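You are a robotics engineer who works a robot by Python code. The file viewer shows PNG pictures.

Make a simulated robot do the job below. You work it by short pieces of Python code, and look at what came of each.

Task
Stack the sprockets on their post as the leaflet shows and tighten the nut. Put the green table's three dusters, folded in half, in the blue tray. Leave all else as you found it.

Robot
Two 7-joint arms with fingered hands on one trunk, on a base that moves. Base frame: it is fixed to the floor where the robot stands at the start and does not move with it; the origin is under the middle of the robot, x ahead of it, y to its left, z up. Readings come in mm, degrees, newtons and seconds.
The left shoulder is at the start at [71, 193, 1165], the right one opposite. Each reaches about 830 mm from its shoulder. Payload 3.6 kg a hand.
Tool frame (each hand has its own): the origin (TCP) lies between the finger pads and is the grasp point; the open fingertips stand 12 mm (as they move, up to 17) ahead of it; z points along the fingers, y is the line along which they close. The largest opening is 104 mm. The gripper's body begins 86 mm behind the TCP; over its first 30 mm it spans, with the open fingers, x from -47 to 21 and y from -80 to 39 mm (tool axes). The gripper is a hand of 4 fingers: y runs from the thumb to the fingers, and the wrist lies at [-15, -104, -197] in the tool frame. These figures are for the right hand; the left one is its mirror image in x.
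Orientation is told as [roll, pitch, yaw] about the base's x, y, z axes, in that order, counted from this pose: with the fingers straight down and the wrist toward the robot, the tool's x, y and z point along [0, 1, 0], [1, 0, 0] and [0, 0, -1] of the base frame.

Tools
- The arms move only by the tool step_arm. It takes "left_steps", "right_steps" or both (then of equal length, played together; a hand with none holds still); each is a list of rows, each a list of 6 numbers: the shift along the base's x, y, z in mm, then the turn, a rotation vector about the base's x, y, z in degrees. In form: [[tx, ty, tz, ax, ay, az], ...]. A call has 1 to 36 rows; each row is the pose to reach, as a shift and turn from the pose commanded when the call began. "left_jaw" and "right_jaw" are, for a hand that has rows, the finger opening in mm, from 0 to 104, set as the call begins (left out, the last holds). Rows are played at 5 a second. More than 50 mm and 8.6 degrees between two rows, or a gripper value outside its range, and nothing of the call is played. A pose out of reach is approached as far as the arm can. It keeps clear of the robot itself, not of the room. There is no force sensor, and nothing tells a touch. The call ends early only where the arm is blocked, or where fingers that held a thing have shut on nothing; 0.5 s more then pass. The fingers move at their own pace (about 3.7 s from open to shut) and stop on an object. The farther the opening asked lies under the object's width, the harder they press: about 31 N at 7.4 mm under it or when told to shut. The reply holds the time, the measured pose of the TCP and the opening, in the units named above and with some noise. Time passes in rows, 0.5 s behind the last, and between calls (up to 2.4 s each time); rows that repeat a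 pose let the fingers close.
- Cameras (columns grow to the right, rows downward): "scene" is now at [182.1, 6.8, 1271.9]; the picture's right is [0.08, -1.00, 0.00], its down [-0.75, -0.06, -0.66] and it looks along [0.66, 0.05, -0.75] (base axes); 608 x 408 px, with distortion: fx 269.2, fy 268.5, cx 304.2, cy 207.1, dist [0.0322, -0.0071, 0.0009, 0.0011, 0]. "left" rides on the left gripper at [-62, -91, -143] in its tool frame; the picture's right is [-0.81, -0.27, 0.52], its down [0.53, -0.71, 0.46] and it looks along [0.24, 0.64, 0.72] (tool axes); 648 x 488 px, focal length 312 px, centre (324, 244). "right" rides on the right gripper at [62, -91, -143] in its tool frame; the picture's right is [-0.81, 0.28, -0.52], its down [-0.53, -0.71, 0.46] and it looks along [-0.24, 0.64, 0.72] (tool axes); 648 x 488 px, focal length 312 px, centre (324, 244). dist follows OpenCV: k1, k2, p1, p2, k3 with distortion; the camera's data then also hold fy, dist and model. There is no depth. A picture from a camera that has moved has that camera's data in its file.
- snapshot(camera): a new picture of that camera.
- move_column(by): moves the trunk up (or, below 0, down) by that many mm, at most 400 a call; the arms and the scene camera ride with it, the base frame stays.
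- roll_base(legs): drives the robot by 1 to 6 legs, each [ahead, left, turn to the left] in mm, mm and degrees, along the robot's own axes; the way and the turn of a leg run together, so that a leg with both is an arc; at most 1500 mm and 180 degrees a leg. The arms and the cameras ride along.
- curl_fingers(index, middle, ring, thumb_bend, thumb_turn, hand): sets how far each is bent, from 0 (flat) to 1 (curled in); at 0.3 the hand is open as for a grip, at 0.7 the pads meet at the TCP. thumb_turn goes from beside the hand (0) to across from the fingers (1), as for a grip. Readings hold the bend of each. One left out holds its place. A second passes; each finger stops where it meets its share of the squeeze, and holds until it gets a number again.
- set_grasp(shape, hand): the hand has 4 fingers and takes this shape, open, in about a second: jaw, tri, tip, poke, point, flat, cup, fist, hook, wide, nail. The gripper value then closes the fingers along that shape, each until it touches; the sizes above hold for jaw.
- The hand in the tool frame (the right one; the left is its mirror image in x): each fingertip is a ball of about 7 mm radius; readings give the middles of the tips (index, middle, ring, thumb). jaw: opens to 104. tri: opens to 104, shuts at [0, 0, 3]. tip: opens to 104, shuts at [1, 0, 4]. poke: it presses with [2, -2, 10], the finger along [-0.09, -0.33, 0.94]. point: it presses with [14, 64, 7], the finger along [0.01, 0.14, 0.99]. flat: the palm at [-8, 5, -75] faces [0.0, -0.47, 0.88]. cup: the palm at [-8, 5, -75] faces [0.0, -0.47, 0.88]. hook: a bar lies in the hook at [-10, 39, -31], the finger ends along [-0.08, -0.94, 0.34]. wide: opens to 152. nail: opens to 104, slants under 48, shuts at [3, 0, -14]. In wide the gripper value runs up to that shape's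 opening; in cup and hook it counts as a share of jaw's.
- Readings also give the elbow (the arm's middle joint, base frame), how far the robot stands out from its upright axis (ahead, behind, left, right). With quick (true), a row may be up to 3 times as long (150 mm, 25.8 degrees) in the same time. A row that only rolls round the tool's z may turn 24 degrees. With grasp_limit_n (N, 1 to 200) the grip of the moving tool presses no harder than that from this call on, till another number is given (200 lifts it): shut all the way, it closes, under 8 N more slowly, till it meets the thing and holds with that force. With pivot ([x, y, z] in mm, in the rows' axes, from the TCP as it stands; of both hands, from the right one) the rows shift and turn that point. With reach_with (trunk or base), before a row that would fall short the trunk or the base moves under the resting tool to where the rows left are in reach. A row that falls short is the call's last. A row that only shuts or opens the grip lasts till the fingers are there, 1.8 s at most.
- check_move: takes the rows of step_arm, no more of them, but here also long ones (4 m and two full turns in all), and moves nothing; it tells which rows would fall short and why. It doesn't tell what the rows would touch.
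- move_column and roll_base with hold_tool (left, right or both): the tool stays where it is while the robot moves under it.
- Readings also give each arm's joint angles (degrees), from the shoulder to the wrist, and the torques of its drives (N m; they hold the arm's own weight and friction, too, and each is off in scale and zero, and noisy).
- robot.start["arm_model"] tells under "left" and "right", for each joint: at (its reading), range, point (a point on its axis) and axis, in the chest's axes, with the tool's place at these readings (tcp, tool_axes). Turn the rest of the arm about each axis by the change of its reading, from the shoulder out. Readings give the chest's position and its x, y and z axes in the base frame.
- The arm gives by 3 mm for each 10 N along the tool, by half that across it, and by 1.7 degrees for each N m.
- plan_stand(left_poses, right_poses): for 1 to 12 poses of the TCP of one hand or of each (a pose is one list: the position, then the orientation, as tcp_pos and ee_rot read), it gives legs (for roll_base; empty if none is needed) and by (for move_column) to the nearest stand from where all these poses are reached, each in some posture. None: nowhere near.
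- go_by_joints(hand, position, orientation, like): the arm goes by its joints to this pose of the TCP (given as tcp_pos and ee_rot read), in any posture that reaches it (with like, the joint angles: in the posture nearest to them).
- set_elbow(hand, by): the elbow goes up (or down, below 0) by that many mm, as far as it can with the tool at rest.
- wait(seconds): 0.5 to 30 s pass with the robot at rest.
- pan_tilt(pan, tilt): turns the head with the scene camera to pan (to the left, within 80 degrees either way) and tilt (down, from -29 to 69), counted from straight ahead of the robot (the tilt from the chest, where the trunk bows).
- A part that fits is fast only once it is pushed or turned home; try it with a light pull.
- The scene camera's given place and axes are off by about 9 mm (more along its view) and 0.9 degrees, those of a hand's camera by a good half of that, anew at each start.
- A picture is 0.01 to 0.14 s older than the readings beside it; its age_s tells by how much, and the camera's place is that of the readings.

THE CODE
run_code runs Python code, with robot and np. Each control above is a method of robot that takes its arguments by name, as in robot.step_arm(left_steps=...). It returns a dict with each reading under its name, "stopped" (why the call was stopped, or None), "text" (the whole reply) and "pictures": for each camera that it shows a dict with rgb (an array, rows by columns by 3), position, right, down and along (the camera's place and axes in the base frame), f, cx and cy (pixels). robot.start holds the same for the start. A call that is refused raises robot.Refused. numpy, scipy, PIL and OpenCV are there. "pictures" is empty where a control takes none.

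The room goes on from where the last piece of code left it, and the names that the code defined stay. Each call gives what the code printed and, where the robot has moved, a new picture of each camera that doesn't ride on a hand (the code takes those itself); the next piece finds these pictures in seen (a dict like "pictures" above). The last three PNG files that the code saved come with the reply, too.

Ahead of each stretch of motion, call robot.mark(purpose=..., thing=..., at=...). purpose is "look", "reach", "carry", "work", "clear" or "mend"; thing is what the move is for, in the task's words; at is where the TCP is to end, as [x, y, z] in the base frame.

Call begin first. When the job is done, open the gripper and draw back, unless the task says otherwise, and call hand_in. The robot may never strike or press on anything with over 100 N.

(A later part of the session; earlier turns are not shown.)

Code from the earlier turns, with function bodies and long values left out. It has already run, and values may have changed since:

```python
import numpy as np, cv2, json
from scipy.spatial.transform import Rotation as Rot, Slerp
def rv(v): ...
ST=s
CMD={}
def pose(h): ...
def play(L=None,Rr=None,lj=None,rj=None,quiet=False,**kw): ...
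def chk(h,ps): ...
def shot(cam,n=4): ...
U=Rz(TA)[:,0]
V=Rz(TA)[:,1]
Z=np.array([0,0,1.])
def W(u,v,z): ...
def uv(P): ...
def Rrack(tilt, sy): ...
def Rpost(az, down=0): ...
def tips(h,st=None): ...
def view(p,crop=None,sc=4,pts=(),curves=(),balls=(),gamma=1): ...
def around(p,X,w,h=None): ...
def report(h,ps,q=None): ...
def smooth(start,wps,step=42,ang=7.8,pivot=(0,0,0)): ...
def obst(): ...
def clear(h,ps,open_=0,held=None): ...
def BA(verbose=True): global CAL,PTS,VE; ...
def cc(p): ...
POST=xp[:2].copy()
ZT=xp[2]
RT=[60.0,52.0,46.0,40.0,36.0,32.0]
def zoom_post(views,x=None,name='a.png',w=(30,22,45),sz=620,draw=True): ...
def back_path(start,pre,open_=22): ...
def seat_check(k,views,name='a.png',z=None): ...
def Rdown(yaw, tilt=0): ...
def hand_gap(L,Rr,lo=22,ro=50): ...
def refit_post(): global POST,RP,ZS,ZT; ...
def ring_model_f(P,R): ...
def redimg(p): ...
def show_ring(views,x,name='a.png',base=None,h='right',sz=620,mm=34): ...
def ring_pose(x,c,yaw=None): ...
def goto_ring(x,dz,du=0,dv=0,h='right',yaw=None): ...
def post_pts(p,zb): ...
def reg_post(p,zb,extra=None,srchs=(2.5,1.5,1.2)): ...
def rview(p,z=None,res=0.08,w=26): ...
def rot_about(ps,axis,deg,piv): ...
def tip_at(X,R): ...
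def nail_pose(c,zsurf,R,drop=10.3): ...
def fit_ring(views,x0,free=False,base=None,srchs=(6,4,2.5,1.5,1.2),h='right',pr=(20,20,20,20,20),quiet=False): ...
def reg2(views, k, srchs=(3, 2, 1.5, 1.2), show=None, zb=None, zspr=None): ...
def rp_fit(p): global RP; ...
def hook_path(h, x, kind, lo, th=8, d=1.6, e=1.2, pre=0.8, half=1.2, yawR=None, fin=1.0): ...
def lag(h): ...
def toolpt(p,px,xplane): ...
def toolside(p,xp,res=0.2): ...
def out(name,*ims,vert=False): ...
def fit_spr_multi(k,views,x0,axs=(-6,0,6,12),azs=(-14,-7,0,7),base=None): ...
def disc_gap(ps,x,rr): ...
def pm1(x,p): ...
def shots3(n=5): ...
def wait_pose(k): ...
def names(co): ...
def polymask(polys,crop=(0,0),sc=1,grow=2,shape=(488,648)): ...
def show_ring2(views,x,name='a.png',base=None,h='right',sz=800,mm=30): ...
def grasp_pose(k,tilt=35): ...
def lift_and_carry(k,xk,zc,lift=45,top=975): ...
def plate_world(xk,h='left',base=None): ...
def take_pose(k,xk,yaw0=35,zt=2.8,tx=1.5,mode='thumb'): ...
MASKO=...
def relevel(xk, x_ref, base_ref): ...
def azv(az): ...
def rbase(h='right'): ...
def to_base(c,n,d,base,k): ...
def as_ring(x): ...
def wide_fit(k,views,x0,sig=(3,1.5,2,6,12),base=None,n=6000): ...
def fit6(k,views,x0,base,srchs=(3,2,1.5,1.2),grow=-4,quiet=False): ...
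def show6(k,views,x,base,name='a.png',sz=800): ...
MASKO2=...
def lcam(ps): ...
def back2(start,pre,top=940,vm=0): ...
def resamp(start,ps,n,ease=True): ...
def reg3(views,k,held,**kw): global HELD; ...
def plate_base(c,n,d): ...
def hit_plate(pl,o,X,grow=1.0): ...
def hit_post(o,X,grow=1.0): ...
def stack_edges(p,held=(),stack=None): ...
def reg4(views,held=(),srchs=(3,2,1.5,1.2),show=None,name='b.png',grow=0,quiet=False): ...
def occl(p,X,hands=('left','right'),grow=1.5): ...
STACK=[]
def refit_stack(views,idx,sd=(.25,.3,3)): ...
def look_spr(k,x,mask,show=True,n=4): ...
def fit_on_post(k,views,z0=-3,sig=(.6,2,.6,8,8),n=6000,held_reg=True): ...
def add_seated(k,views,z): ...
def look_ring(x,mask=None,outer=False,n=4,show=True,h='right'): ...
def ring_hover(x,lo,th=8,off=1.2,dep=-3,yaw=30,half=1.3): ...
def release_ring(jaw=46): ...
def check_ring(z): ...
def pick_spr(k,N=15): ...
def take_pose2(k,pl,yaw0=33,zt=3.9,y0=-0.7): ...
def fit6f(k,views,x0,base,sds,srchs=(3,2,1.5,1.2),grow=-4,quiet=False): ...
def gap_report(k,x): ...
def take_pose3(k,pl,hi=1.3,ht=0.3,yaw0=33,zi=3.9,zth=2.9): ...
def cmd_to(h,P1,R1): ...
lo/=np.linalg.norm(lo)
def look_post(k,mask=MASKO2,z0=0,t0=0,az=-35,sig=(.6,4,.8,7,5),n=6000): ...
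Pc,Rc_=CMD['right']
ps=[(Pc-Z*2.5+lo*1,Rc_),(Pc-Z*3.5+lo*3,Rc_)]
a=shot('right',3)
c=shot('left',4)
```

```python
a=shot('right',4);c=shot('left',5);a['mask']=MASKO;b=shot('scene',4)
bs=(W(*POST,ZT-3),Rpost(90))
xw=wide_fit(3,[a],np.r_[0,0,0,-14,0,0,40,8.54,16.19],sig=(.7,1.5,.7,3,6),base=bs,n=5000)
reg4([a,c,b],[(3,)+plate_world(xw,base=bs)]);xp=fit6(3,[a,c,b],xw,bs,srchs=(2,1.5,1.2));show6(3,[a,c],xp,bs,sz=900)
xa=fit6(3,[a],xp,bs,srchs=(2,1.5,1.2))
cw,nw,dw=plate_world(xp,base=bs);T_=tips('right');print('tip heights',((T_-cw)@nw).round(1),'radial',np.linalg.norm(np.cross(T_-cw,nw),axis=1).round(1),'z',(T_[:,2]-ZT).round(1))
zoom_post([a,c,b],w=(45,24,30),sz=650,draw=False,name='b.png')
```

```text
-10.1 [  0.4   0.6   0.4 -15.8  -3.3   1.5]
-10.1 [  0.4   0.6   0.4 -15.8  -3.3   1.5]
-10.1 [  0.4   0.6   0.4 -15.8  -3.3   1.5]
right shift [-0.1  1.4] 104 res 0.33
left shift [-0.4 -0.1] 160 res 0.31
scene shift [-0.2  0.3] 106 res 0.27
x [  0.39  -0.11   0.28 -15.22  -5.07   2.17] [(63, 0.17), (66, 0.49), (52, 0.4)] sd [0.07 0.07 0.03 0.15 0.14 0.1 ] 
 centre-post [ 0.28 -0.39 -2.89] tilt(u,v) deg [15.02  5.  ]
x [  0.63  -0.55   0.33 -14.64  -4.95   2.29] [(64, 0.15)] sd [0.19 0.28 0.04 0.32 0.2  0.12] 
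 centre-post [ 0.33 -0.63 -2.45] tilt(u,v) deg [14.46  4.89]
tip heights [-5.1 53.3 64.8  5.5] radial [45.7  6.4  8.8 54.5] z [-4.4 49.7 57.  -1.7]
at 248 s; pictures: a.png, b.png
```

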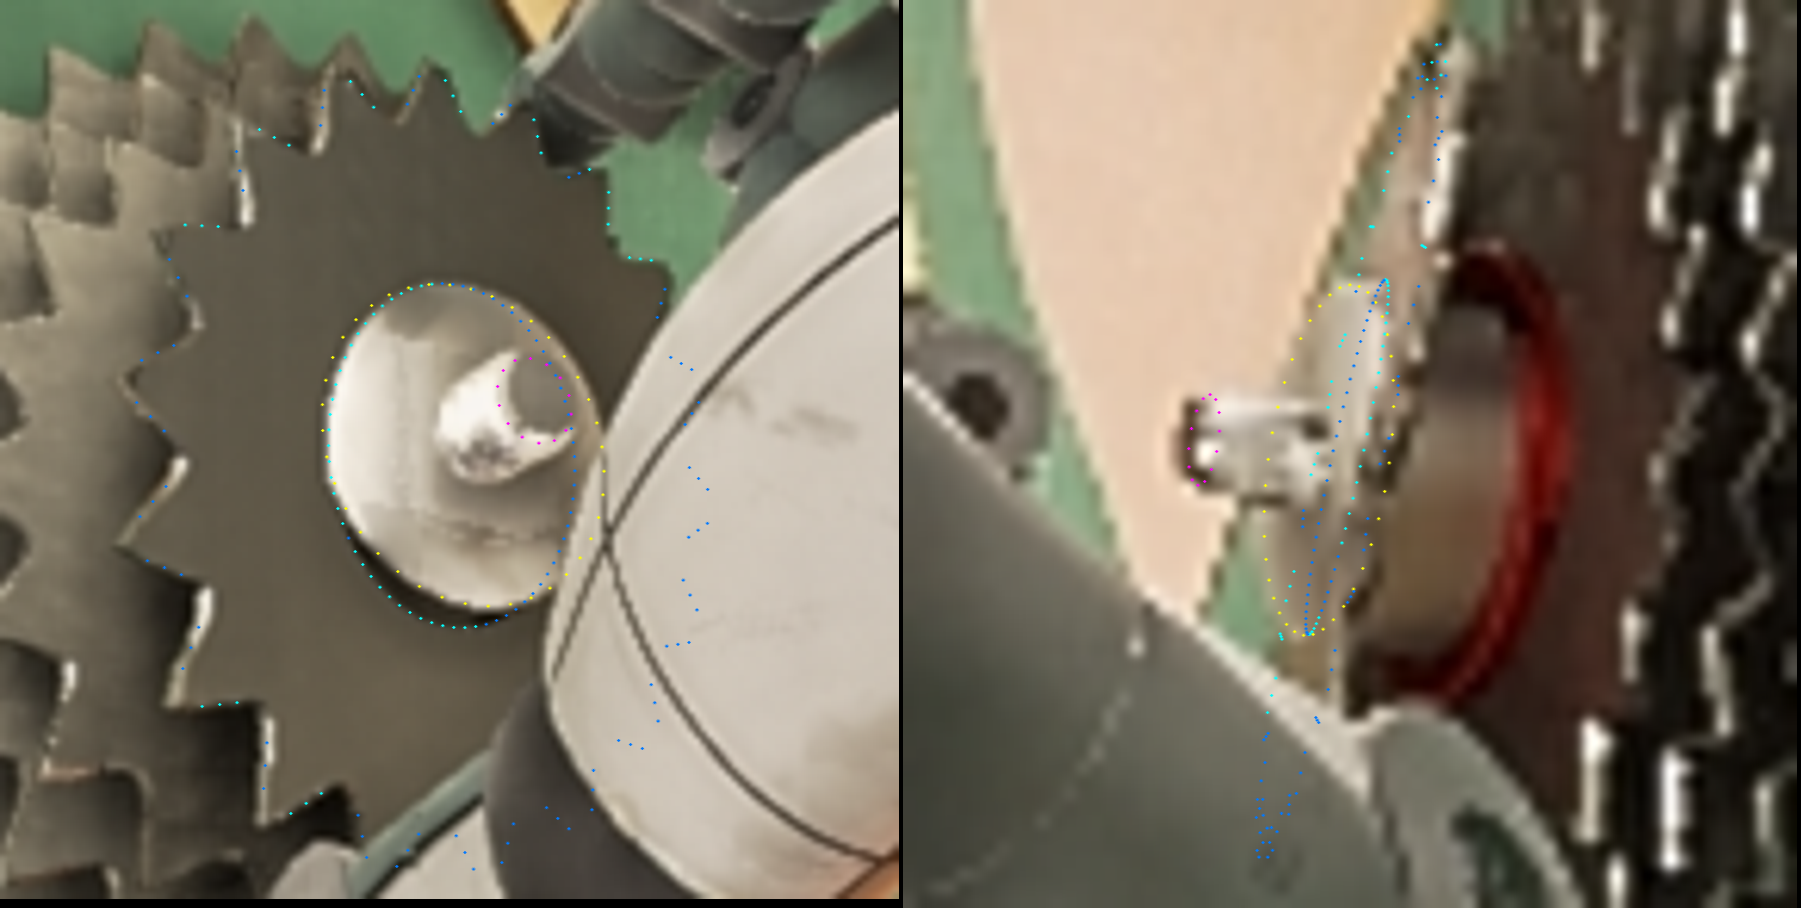

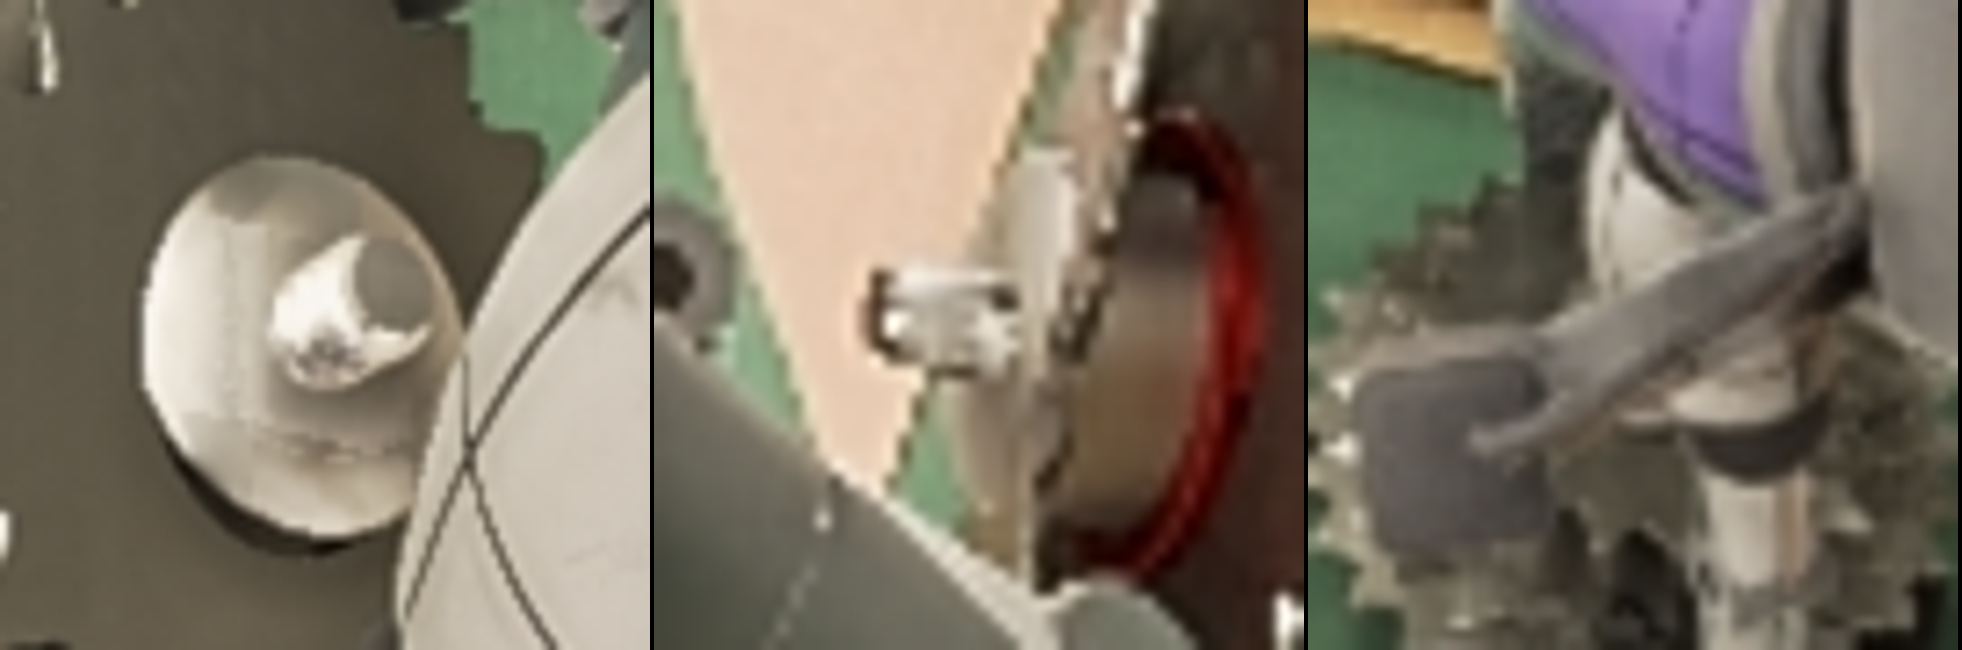

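```python
cw=cw.copy();cw[2]=ZT-3.4;lo=nw*[1,1,0];lo/=np.linalg.norm(lo);azl=np.degrees(np.arctan2(*uv(lo)[:2]));print(azl)
du=uv(dw);print('tooth az',np.degrees(np.arctan2(du[0],du[1]))%20)
for yw in (70,90,100,109):
    R=rv(np.cross(Z,azv(180-yw))*13)@Rdown(yw);P=W(*POST,ZT+8)+azv(180-yw)*7
    ps=smooth(CMD['right'],[(CMD['right'][0]+Z*22,CMD['right'][1]),(P+Z*20,R),(P,R)]);print(yw);report('right',ps);hand_gap([CMD['left']],ps,18,70)
    print(' wrist',uv(P+R@[-15,-104,-197]).round(0),'cam',uv(P+R@[62,-91,-143]).round(0))
chk('right',ps)
```

```text
71.58250186518416
tooth az 12.927538262255638
70
n 6 worst 0.0 margin 15 q [ 109.   49. -106.  125. -144.   33. -133.] maxdq 9.0 elb [1293.  -46. 1120.] min elb z 1119.0
hand gap 153
 wrist [1015.  -38. 1038.] cam [ 966. -101.  988.]
90
n 9 worst 0.1 margin 1 q [ 141.   31. -146.  115. -103.   -7. -167.] maxdq 22.0 elb [1215.  -22. 1248.] min elb z 1119.0
hand gap 149
 wrist [1019.   16. 1038.] cam [995. -61. 988.]
100
n 10 worst 0.1 margin 1 q [ 140.   30. -145.  108. -154.  -16. -122.] maxdq 34.0 elb [1208.  -19. 1244.] min elb z 1120.0
hand gap 147
 wrist [1014.   42. 1038.] cam [1003.  -38.  988.]
109
n 11 worst 0.1 margin 1 q [ 139.   27. -146.  103. -163.  -26. -117.] maxdq 51.0 elb [1193.  -16. 1244.] min elb z 1120.0
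hand gap 146
 wrist [1006.   64. 1038.] cam [1008.  -16.  988.]
every row is in reach
right fingertips at the last pose, as now bent (base frame): [[817.0, -128.0, 875.0], [878.0, -107.0, 915.0], [880.0, -91.0, 922.0], [914.0, -109.0, 854.0]]
at 248 s; pictures: scene
```

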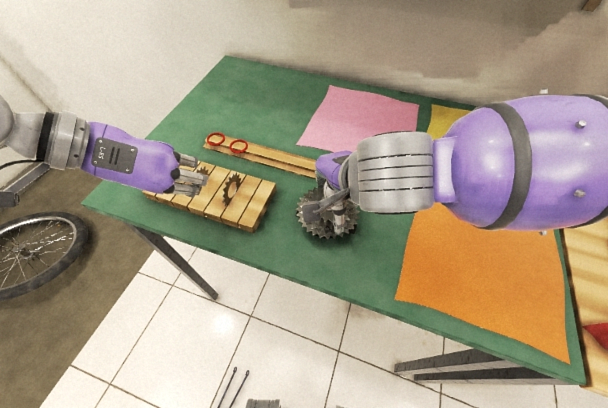

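```python
eup=-(lo-nw*(lo@nw));eup/=np.linalg.norm(eup)
ball=cw+eup*28+nw*(1+7.2);print(uv(ball-W(*POST,ZT)))
RL=Rrack(35,1);tl=np.array(ST['left_fingertips'])[0];PLp=ball-RL@tl
L_=smooth(CMD['left'],[(W(720,-50,922),RL),(PLp+Z*24-U*10,RL),(PLp+Z*5,RL)],step=38)
Pm,Rm=pose('right');tr=np.array(ST['right_fingertips'])[0];Rr0=Rdown(33)
ipose=lambda az,r,z:(W(*POST,ZT+z)+azv(az)*r-Rr0@tr,Rr0)
Rr_=smooth(CMD['right'],[ipose(-25,53,-1),ipose(20,56,-2),ipose(55,53,-4),ipose(63,47.5,-6.0)],step=16)
Rr_=resamp(CMD['right'],Rr_,len(L_))
hand_gap(L_,Rr_,18,88);report('left',L_);report('right',Rr_);clear('left',L_,18)
for P_,R_ in Rr_: print(uv(np.array(ST['right_fingertips'])[[0,3]]@R_.T+P_-W(*POST,ZT)).round(0).tolist())
```

```text
[-23.1  -8.2  12.2]
hand gap 27
n 6 worst 0.0 margin 14 q [ 80.  50. -67. 125.  65. -48. -48.] maxdq 12.0 elb [ 507. -295. 1035.] min elb z 1035.0
n 6 worst 0.0 margin 7 q [ 106.   47. -102.  137. -149.   74.  -98.] maxdq 3.0 elb [1285.  -43. 1108.] min elb z 1108.0
clear hand-rack 46 hand-table 73 hand-post 16 | disc-rack 999 disc-post 999
[[-17.0, 49.0, -1.0], [38.0, -36.0, 1.0]]
[[-1.0, 51.0, -1.0], [54.0, -34.0, 1.0]]
[[15.0, 52.0, -2.0], [70.0, -32.0, 1.0]]
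[[30.0, 48.0, -2.0], [85.0, -36.0, 0.0]]
[[41.0, 37.0, -3.0], [96.0, -48.0, -1.0]]
[[42.0, 22.0, -6.0], [98.0, -63.0, -4.0]]
at 248 s; pictures: none, as the robot has not moved
```

```python
robot.mark(purpose='mend',thing='sprocket 4',at=PLp.round(1).tolist())
play(L=L_,Rr=Rr_)
lag('left');lag('right')
a=shot('right',3);c=shot('left',3);b=shot('scene',3);a['mask']=MASKO
TL=tips('left');TR=tips('right')
out('b.png',*[view(cc(p),around(cc(p),W(*POST,ZT),w_),320/w_,balls=[TL[0],TR[0]]) for p,w_ in ((a,120),(c,110),(b,45))])
bs=(W(*POST,ZT-3),Rpost(90));b['noocc']=False
reg4([a,b],[(3,cw,nw,dw)]);xp2=fit6(3,[a,b],xp,bs,srchs=(2,1.5,1.2));show6(3,[a,b],xp2,bs,sz=800)
```

```text
t 249.4 stopped None base [899.9, -566.1, 96.8] chest [895.0, -510.3, 1175.1]
left [818.7, -117.5, 887.2] [34.9, 0.3, -7.8] w 17.2 q [81.5, 50.1, -69.3, 124.8, 64.3, -46.8, -46.8] elb [459.9, -360.0, 1041.0]
right [924.1, -148.4, 861.0] [-0.1, 0.1, 115.2] w 87.4 q [106.4, 47.3, -102.7, 136.6, -148.4, 73.5, -98.3] elb [1266.0, -221.0, 1111.0]
lag uvz [ 0.1 -0.  -0.1]
lag uvz [0.2 0.4 0.5]
right shift [-0.1  1.3] 134 res 0.26
scene shift [-0.3  0.1] 145 res 0.26
x [  0.34  -0.12   0.43 -14.84  -4.89   2.18] [(85, 0.19), (60, 0.33)] sd [0.18 0.22 0.09 0.17 0.15 0.08] 
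 centre-post [ 0.43 -0.34 -2.88] tilt(u,v) deg [14.66  4.83]
at 249 s; pictures: scene, b.png, a.png
```

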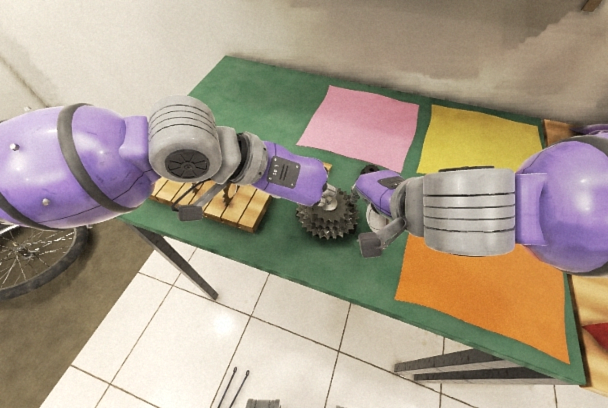

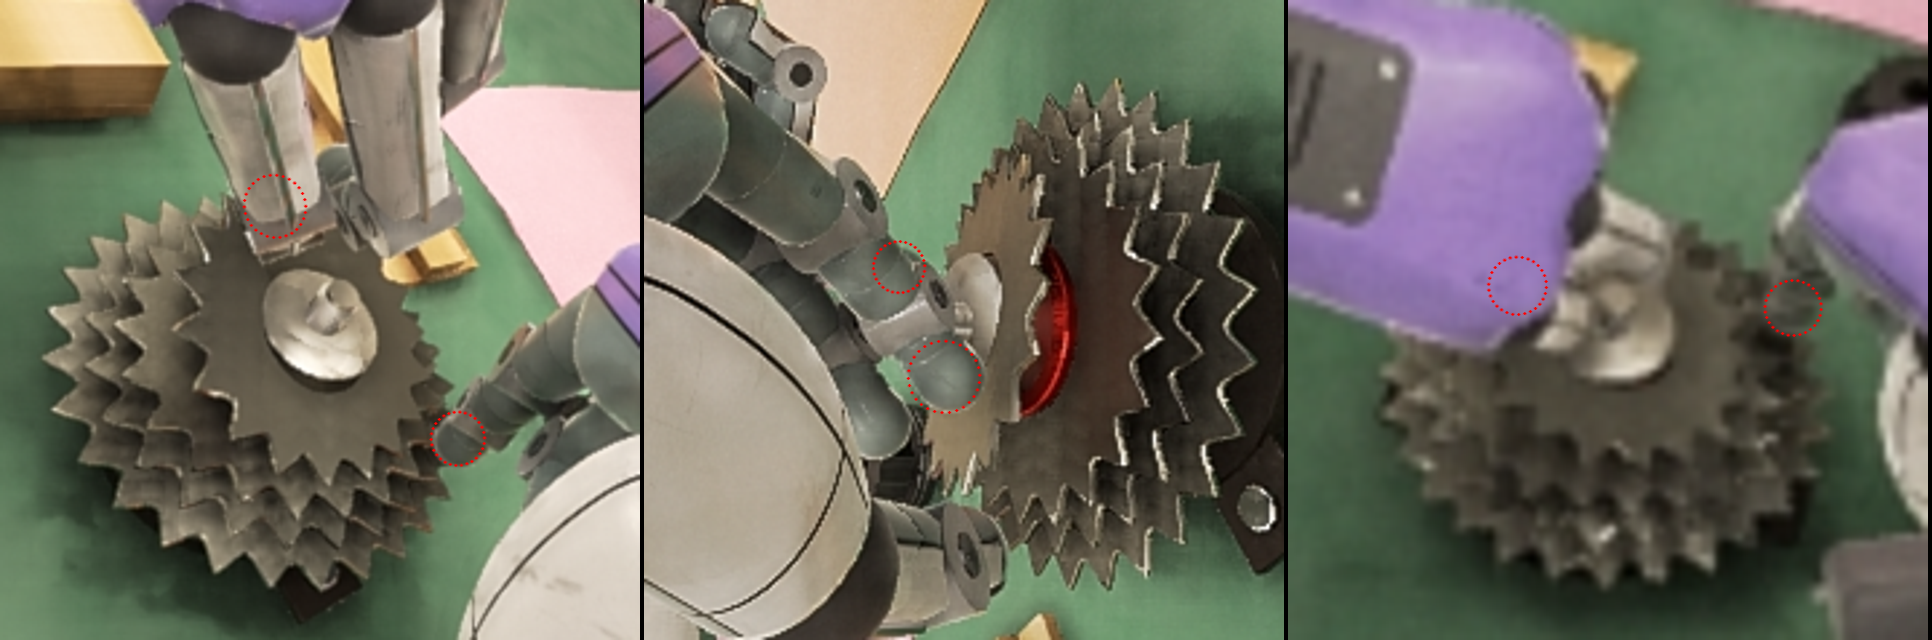

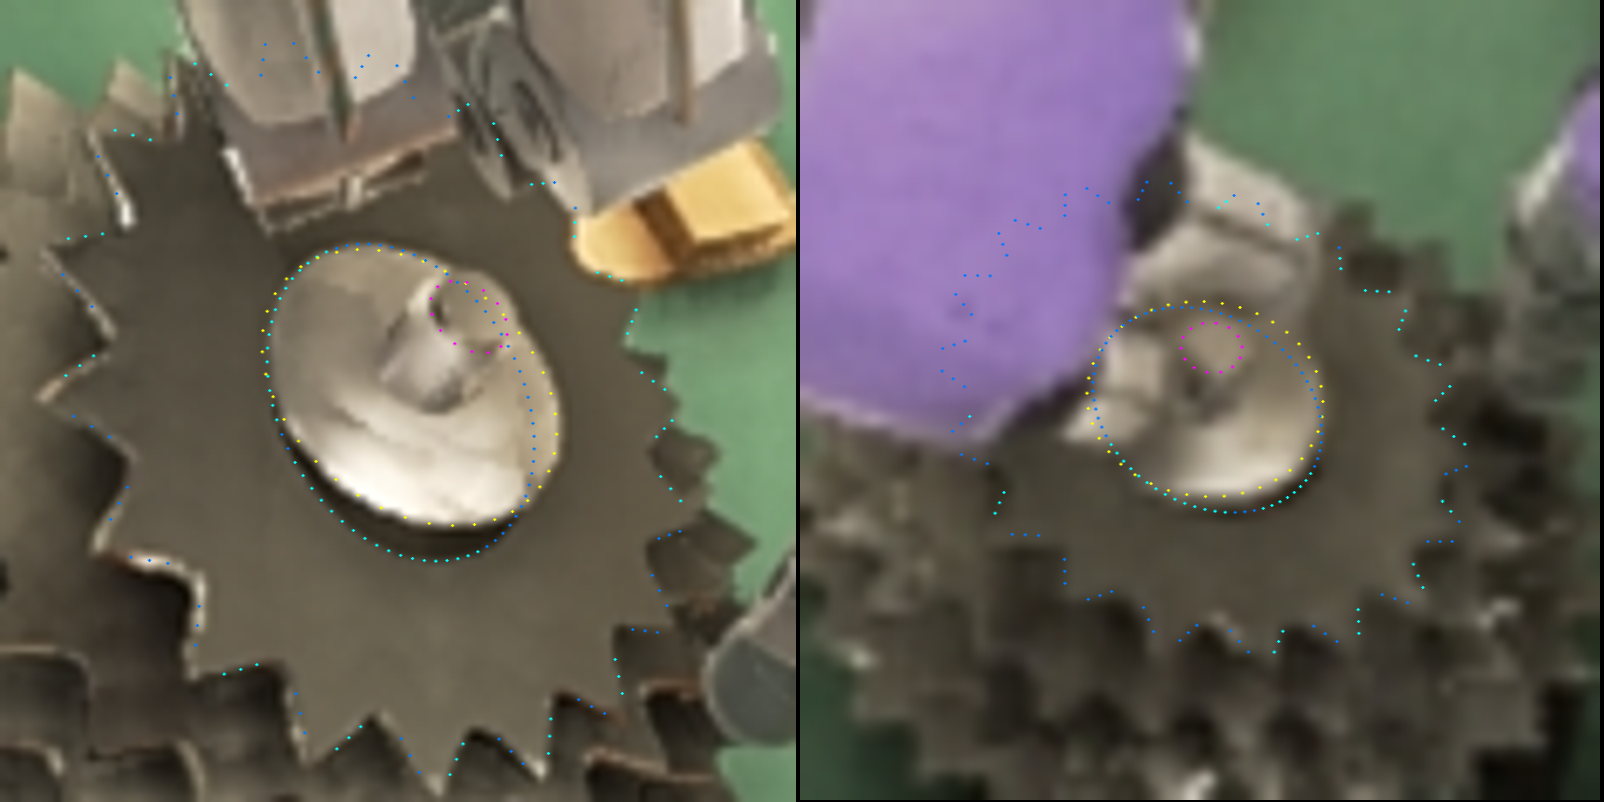

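```python
Pc,Rc_=CMD['left']
play(L=[(Pc-Z*3,Rc_),(Pc-Z*4.8-lo*.3,Rc_),(Pc-Z*6.0-lo*1.2,Rc_)],quiet=True);lag('left')
def look2(k,x,bs,sig=(.6,2,.6,5,3),n=3000):
    a=shot('right',3);c=shot('left',3);b=shot('scene',3);a['mask']=MASKO;TL=tips('left');TR=tips('right')
    out('b.png',*[view(cc(p),around(cc(p),W(*POST,ZT),w_),450/w_,balls=[TL[0],TR[0]]) for p,w_ in ((a,120),(c,110))])
    xw=wide_fit(k,[a,c],x,sig=sig,base=bs,n=n)
    reg4([a,c],[(k,)+plate_world(xw,base=bs)]);x2=fit6(k,[a,c],xw,bs,srchs=(2,1.5,1.2));show6(k,[a,c],x2,bs,sz=800)
    cw,nw,dw=plate_world(x2,base=bs)
    for h in ('left','right'):
        T_=tips(h)[[0]];print(h,'index height',((T_-cw)@nw).round(1),'radial',np.linalg.norm(np.cross(T_-cw,nw),axis=1).round(1))
    return x2,a,c
xp3,a,c=look2(3,np.r_[0.3,-1,0.4,-10,-3,xp2[5:]],bs)
```

```text
lag uvz [ 0.2 -0.5 -0.1]
-21.96 [-0.2  1.4  0.1 -9.7  8.1 23. ]
-21.96 [-0.2  1.4  0.1 -9.7  8.1  3. ]
-21.96 [-0.2  1.4  0.1 -9.7  8.1  3. ]
right shift [-0.5  0.8] 143 res 0.37
left shift [0.5 0.6] 113 res 0.32
x [ -0.07   0.74   0.08 -10.89   6.6   22.85] [(77, 0.11), (68, 0.28)] sd [0.05 0.05 0.03 0.11 0.1  0.08] 
 centre-post [ 0.08  0.07 -3.74] tilt(u,v) deg [10.8  -6.55]
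left index height [10.9] radial [27.6]
right index height [3.6] radial [46.9]
at 250 s; pictures: scene, b.png, a.png
```

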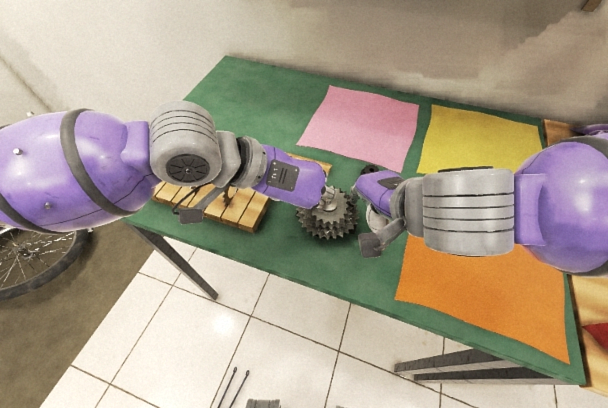

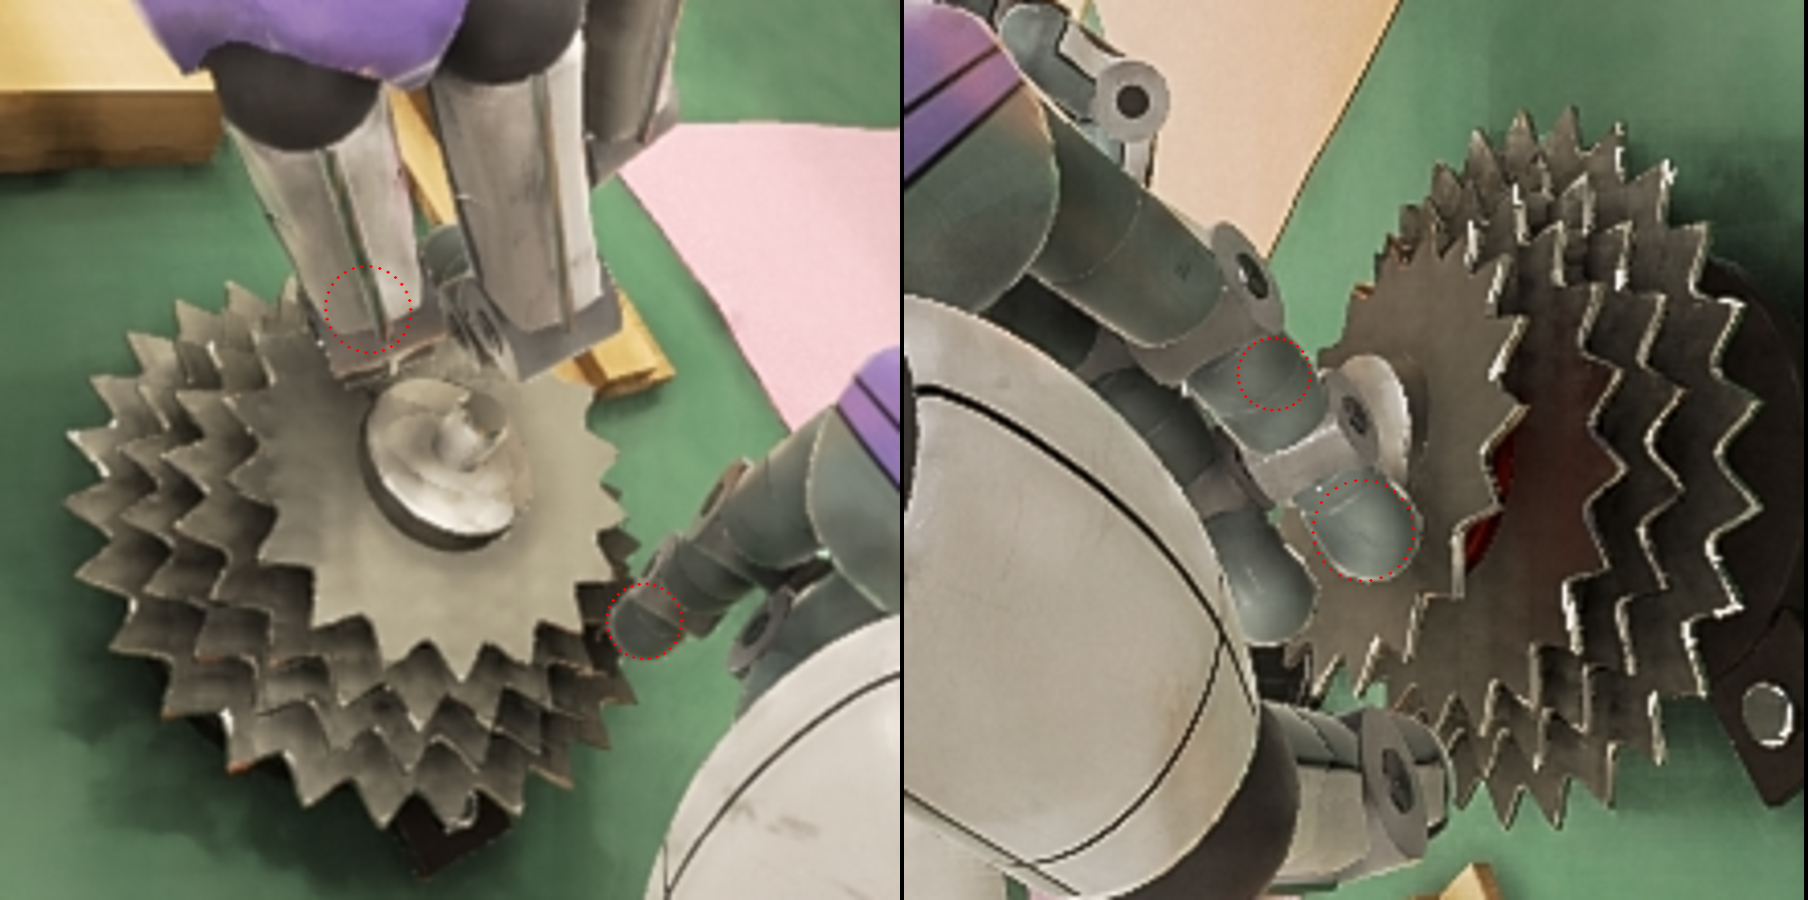

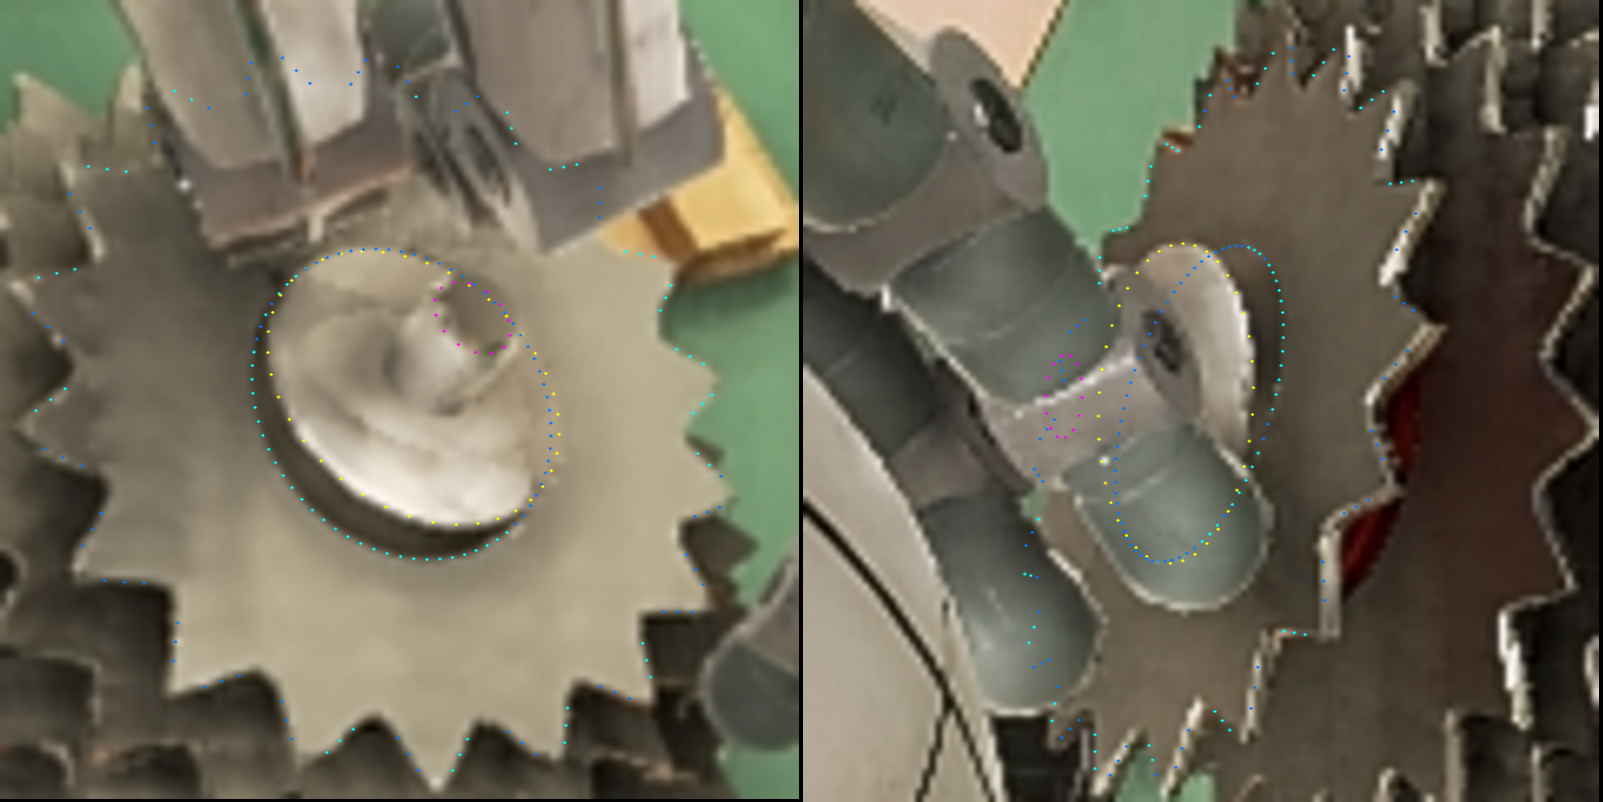

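```python
cw,nw,dw=plate_world(xp3,base=bs);lo=nw*[1,1,0];lo/=np.linalg.norm(lo);eup=-(lo-nw*(lo@nw));eup/=np.linalg.norm(eup)
ball=cw+eup*28+nw*8.2;d_=ball-tips('left')[0];print(uv(d_))
Pc,Rc_=CMD['left']
ps=[(Pc+d_*[.5,.5,0]+Z*2.5,Rc_),(Pc+d_+Z*2,Rc_),(Pc+d_-Z*0.5,Rc_),(Pc+d_-Z*2.5,Rc_),(Pc+d_-Z*4.5,Rc_)]
robot.mark(purpose='mend',thing='sprocket 4',at=ps[-1][0].round(1).tolist())
play(L=ps,quiet=True);lag('left')
xp4,a,c=look2(3,np.r_[0,6,0,0,0,xp3[5:]],bs,sig=(.4,3,.4,4,4))
```

```text
[ 2.3 22.3 -0.6]
lag uvz [ 0.1 -0.3  0.3]
-22.33 [-1.   9.4  0.4  0.2 -0.6  2.5]
-22.33 [-1.   9.4  0.4  0.2 -0.6  2.5]
-22.33 [-1.   9.4  0.4  0.2 -0.6  2.5]
right shift [-0.6  0.8] 189 res 0.34
left shift [0.5 0.9] 165 res 0.38
x [-0.51  8.25  0.35  0.13 -0.25  2.24] [(88, 0.15), (88, 0.21)] sd [0.04 0.04 0.03 0.08 0.09 0.06] 
 centre-post [  0.35   0.51 -11.25] tilt(u,v) deg [-0.13  0.25]
left index height [17.8] radial [25.6]
right index height [6.1] radial [46.4]
at 252 s; pictures: scene, b.png, a.png
```

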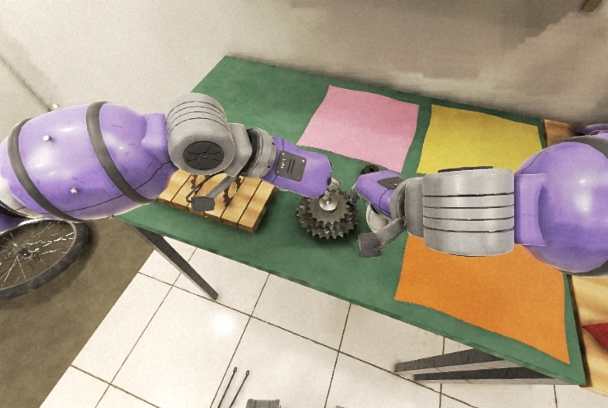

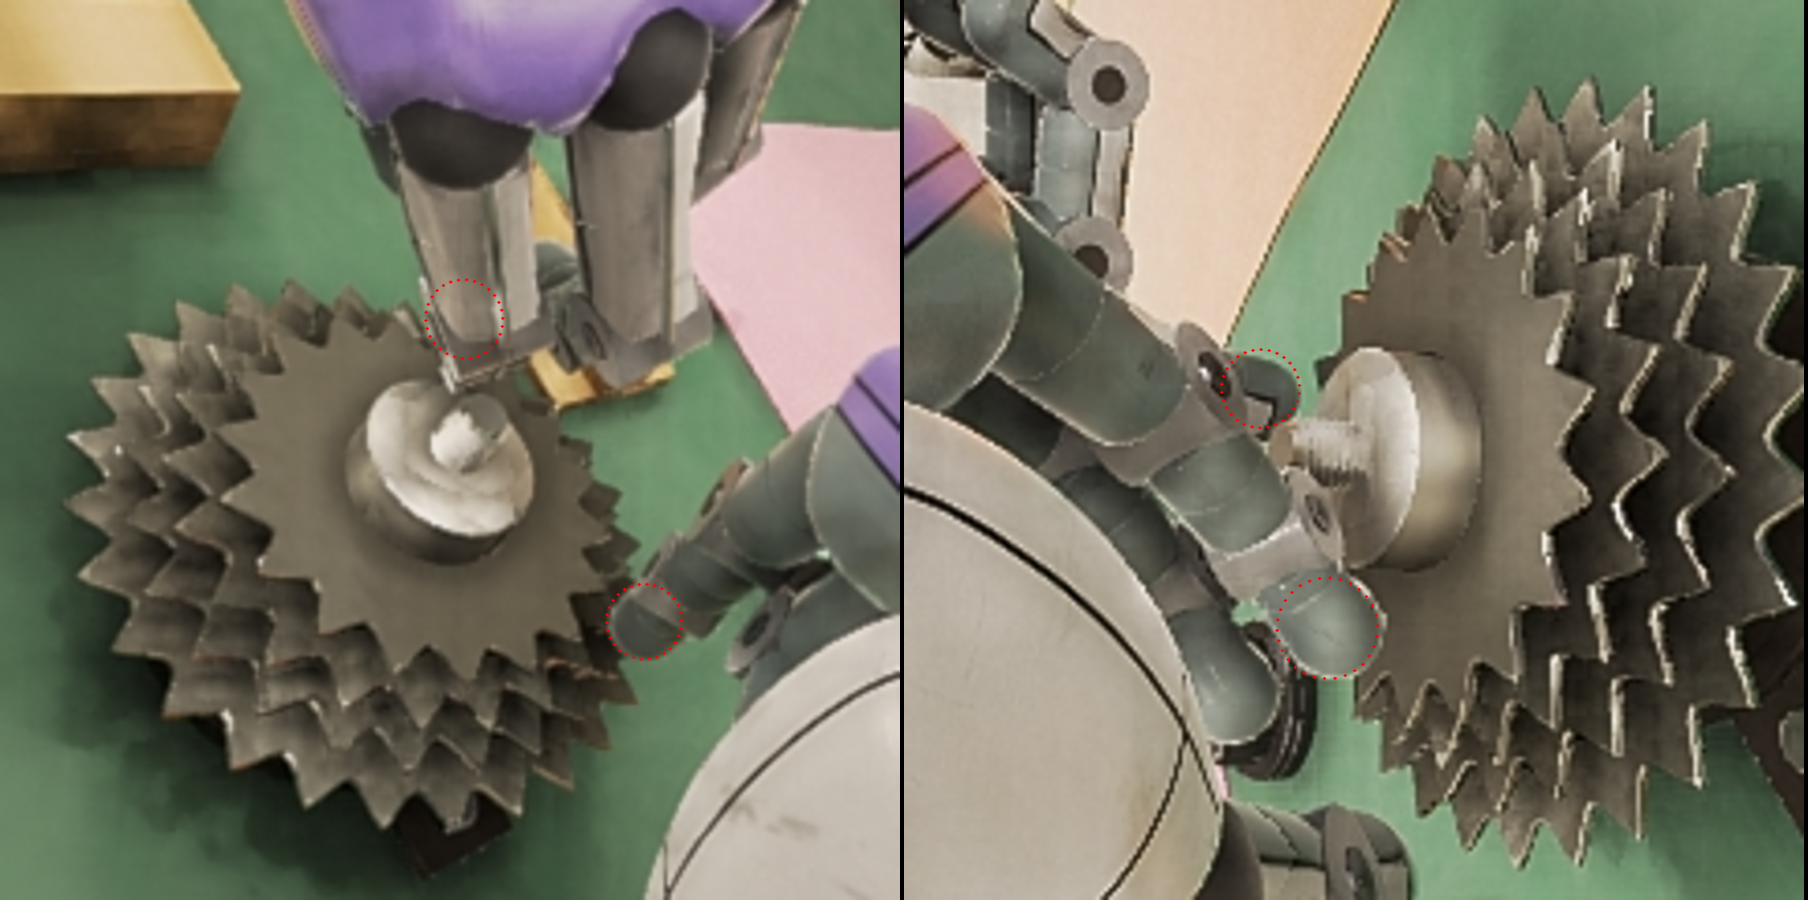

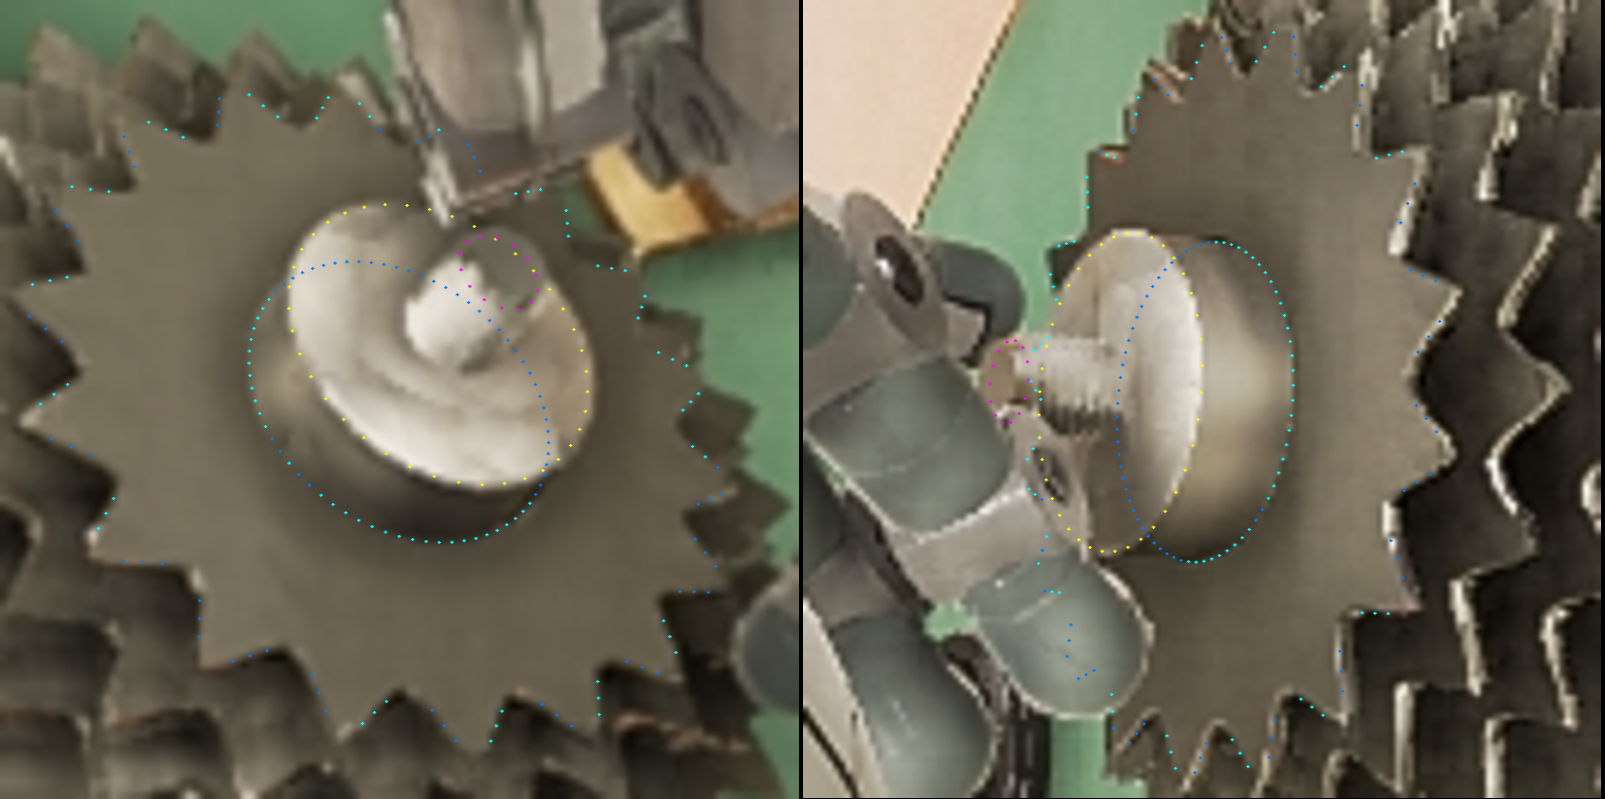

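```python
STACK.append((3,)+plate_world(np.r_[xp4[:3]*[.8,1,.8],0,0,xp4[5]],base=bs));refit_stack([a,c],[len(STACK)-1])
PARKR=(W(985,70,900),Rdown(35))
Pc,Rc_=CMD['right'];Rr_=smooth(CMD['right'],[(Pc+Z*22+U*12,Rc_),PARKR],step=25);report('right',Rr_)
for yw in (-15,-25,-35):
    RdL=Rdown(yw);PgL=PTS['ring1']-RdL@np.array([0.2,0,4.6])
    Pc,Rc_=CMD['left'];sl=Slerp([0,1],Rot.from_matrix([Rc_,RdL]))
    L_=smooth(CMD['left'],[(Pc+Z*28-U*12,sl(.05).as_matrix()),(W(720,80,905),sl(.6).as_matrix()),(PgL+Z*50,RdL),(PgL+Z*28,RdL)],step=40)
    print(yw);q_=report('left',L_+[(PgL,RdL)]);clear('left',L_[1:]+[(PgL,RdL)],56);hand_gap(L_,Rr_,56,88)
    x0=np.r_[0,0,4,0,0];P1,R1=ring_hover(x0,azv(-yw),yaw=yw)
    ps=smooth((PgL,RdL),[(PgL+Z*50,RdL),(P1+Z*25,R1),(P1,R1),(P1-Z*6,RdL)]);report('left',ps,q_);hand_gap(ps,[PARKR],36,88)
```

```text
part 3 [  0.4   0.4 -11.1] [ 0.  -0.1  0.1  0.1] [np.int64(52), np.int64(37)]
n 6 worst 0.0 margin 4 q [ 115.   59. -100.  126. -131.   58. -120.] maxdq 5.0 elb [1335.  -70. 1150.] min elb z 1123.0
-15
n 13 worst 0.0 margin 23 q [ 81.  43. -59.  82.  63. -53.   2.] maxdq 7.0 elb [ 525. -267. 1030.] min elb z 1030.0
clear hand-rack 24 hand-table 7 hand-post 41 | disc-rack 999 disc-post 999
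hand gap 35
n 10 worst 0.0 margin 21 q [ 81.  31. -71. 123.  33. -81.  51.] maxdq 9.0 elb [ 575. -226. 1003.] min elb z 1003.0
hand gap 35
-25
n 12 worst 0.0 margin 23 q [ 84.  43. -61.  77.  74. -52. -15.] maxdq 7.0 elb [ 525. -260. 1038.] min elb z 1038.0
clear hand-rack 26 hand-table 7 hand-post 42 | disc-rack 999 disc-post 999
hand gap 35
n 10 worst 0.0 margin 23 q [ 84.  34. -72. 121.  40. -73.  41.] maxdq 9.0 elb [ 562. -228. 1016.] min elb z 1016.0
hand gap 51
-35
n 11 worst 0.0 margin 23 q [ 86.  42. -62.  71.  85. -54. -32.] maxdq 8.0 elb [ 528. -250. 1043.] min elb z 1043.0
clear hand-rack 30 hand-table 7 hand-post 42 | disc-rack 999 disc-post 999
hand gap 35
n 10 worst 0.0 margin 25 q [ 86.  36. -74. 119.  48. -67.  30.] maxdq 9.0 elb [ 553. -229. 1029.] min elb z 1029.0
hand gap 67
at 252 s; pictures: none, as the robot has not moved
```

```python
Pc,Rc_=CMD['right'];Rr_=smooth(CMD['right'],[(Pc+Z*16+U*12+V*16,Rc_),PARKR],step=22);report('right',Rr_)
RdL=Rdown(-25);MIDL=np.array([0.0,0,4.6]);PgL=PTS['ring1']-RdL@MIDL
Pc,Rc_=CMD['left'];sl=Slerp([0,1],Rot.from_matrix([Rc_,RdL]))
L_=smooth(CMD['left'],[(Pc+Z*28-U*12,sl(.05).as_matrix()),(W(720,80,908),sl(.6).as_matrix()),(PgL+Z*50,RdL),(PgL+Z*28,RdL)],step=40)
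hand_gap(L_,Rr_,56,88)
robot.mark(purpose='reach',thing='spacer',at=PgL.round(1).tolist())
play(L=L_,Rr=Rr_,lj=56,rj=80)
c=shot('left',4);a=shot('right',3);b=shot('scene',3)
bs=(PTS['ring1'],Rdown(0))
xq=fit_ring([c],np.zeros(5),base=bs,pr=(5,5,.3,.3,.3));print('offset uv',uv(bs[1]@xq[:3]));show_ring2([c,a,b],xq,base=bs,sz=600)
xq2=fit_ring([c],xq,base=bs,pr=(5,5,5,.3,.3),srchs=(2,1.5,1.2));print('free z',uv(bs[1]@xq2[:3]))
print(np.array(ST['left_fingertips']));lag('left')
out('b.png',view(cc(c),None,1.4),view(cc(a),None,1.4))
```

```text
n 6 worst 0.0 margin 7 q [ 115.   59. -101.  126. -131.   58. -120.] maxdq 4.0 elb [1335.  -70. 1150.] min elb z 1121.0
hand gap 35
t 254.4 stopped None base [899.9, -566.1, 96.8] chest [895.0, -510.1, 1175.1]
left [631.9, 26.7, 846.1] [0.0, 0.1, 56.9] w 55.4 q [85.6, 44.2, -59.8, 79.5, 74.6, -55.4, -13.5] elb [479.0, -329.0, 1048.0]
right [985.3, -67.8, 899.9] [-0.1, 0.2, 116.8] w 77.2 q [114.2, 58.6, -99.3, 125.9, -130.9, 58.7, -120.5] elb [1312.0, -255.0, 1148.0]
x [-0.43  0.37 -0.08  0.04  0.07 20.75 16.14  2.41  0.35] [(136, 0.36)] 
 centre-post [-244.39  113.81  -47.63] tilt(u,v) [0.07 0.04]
offset uv [0.4 0.4 0.1]
x [-0.49 -0.64 -1.54  0.1   0.07 20.75 16.14  2.41  0.25] [(136, 0.23)] 
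 centre-post [-244.33  112.8   -46.17] tilt(u,v) [0.07 0.1 ]
free z [ 0.5 -0.6  1.5]
[[ -8.4  34.8   4.4]
 [  9.   35.3   3.9]
 [ 25.6  -7.8 -55.8]
 [  0.1 -35.5   2.5]]
lag uvz [ 0.1  0.4 -0. ]
at 254 s; pictures: scene, a.png, b.png
```

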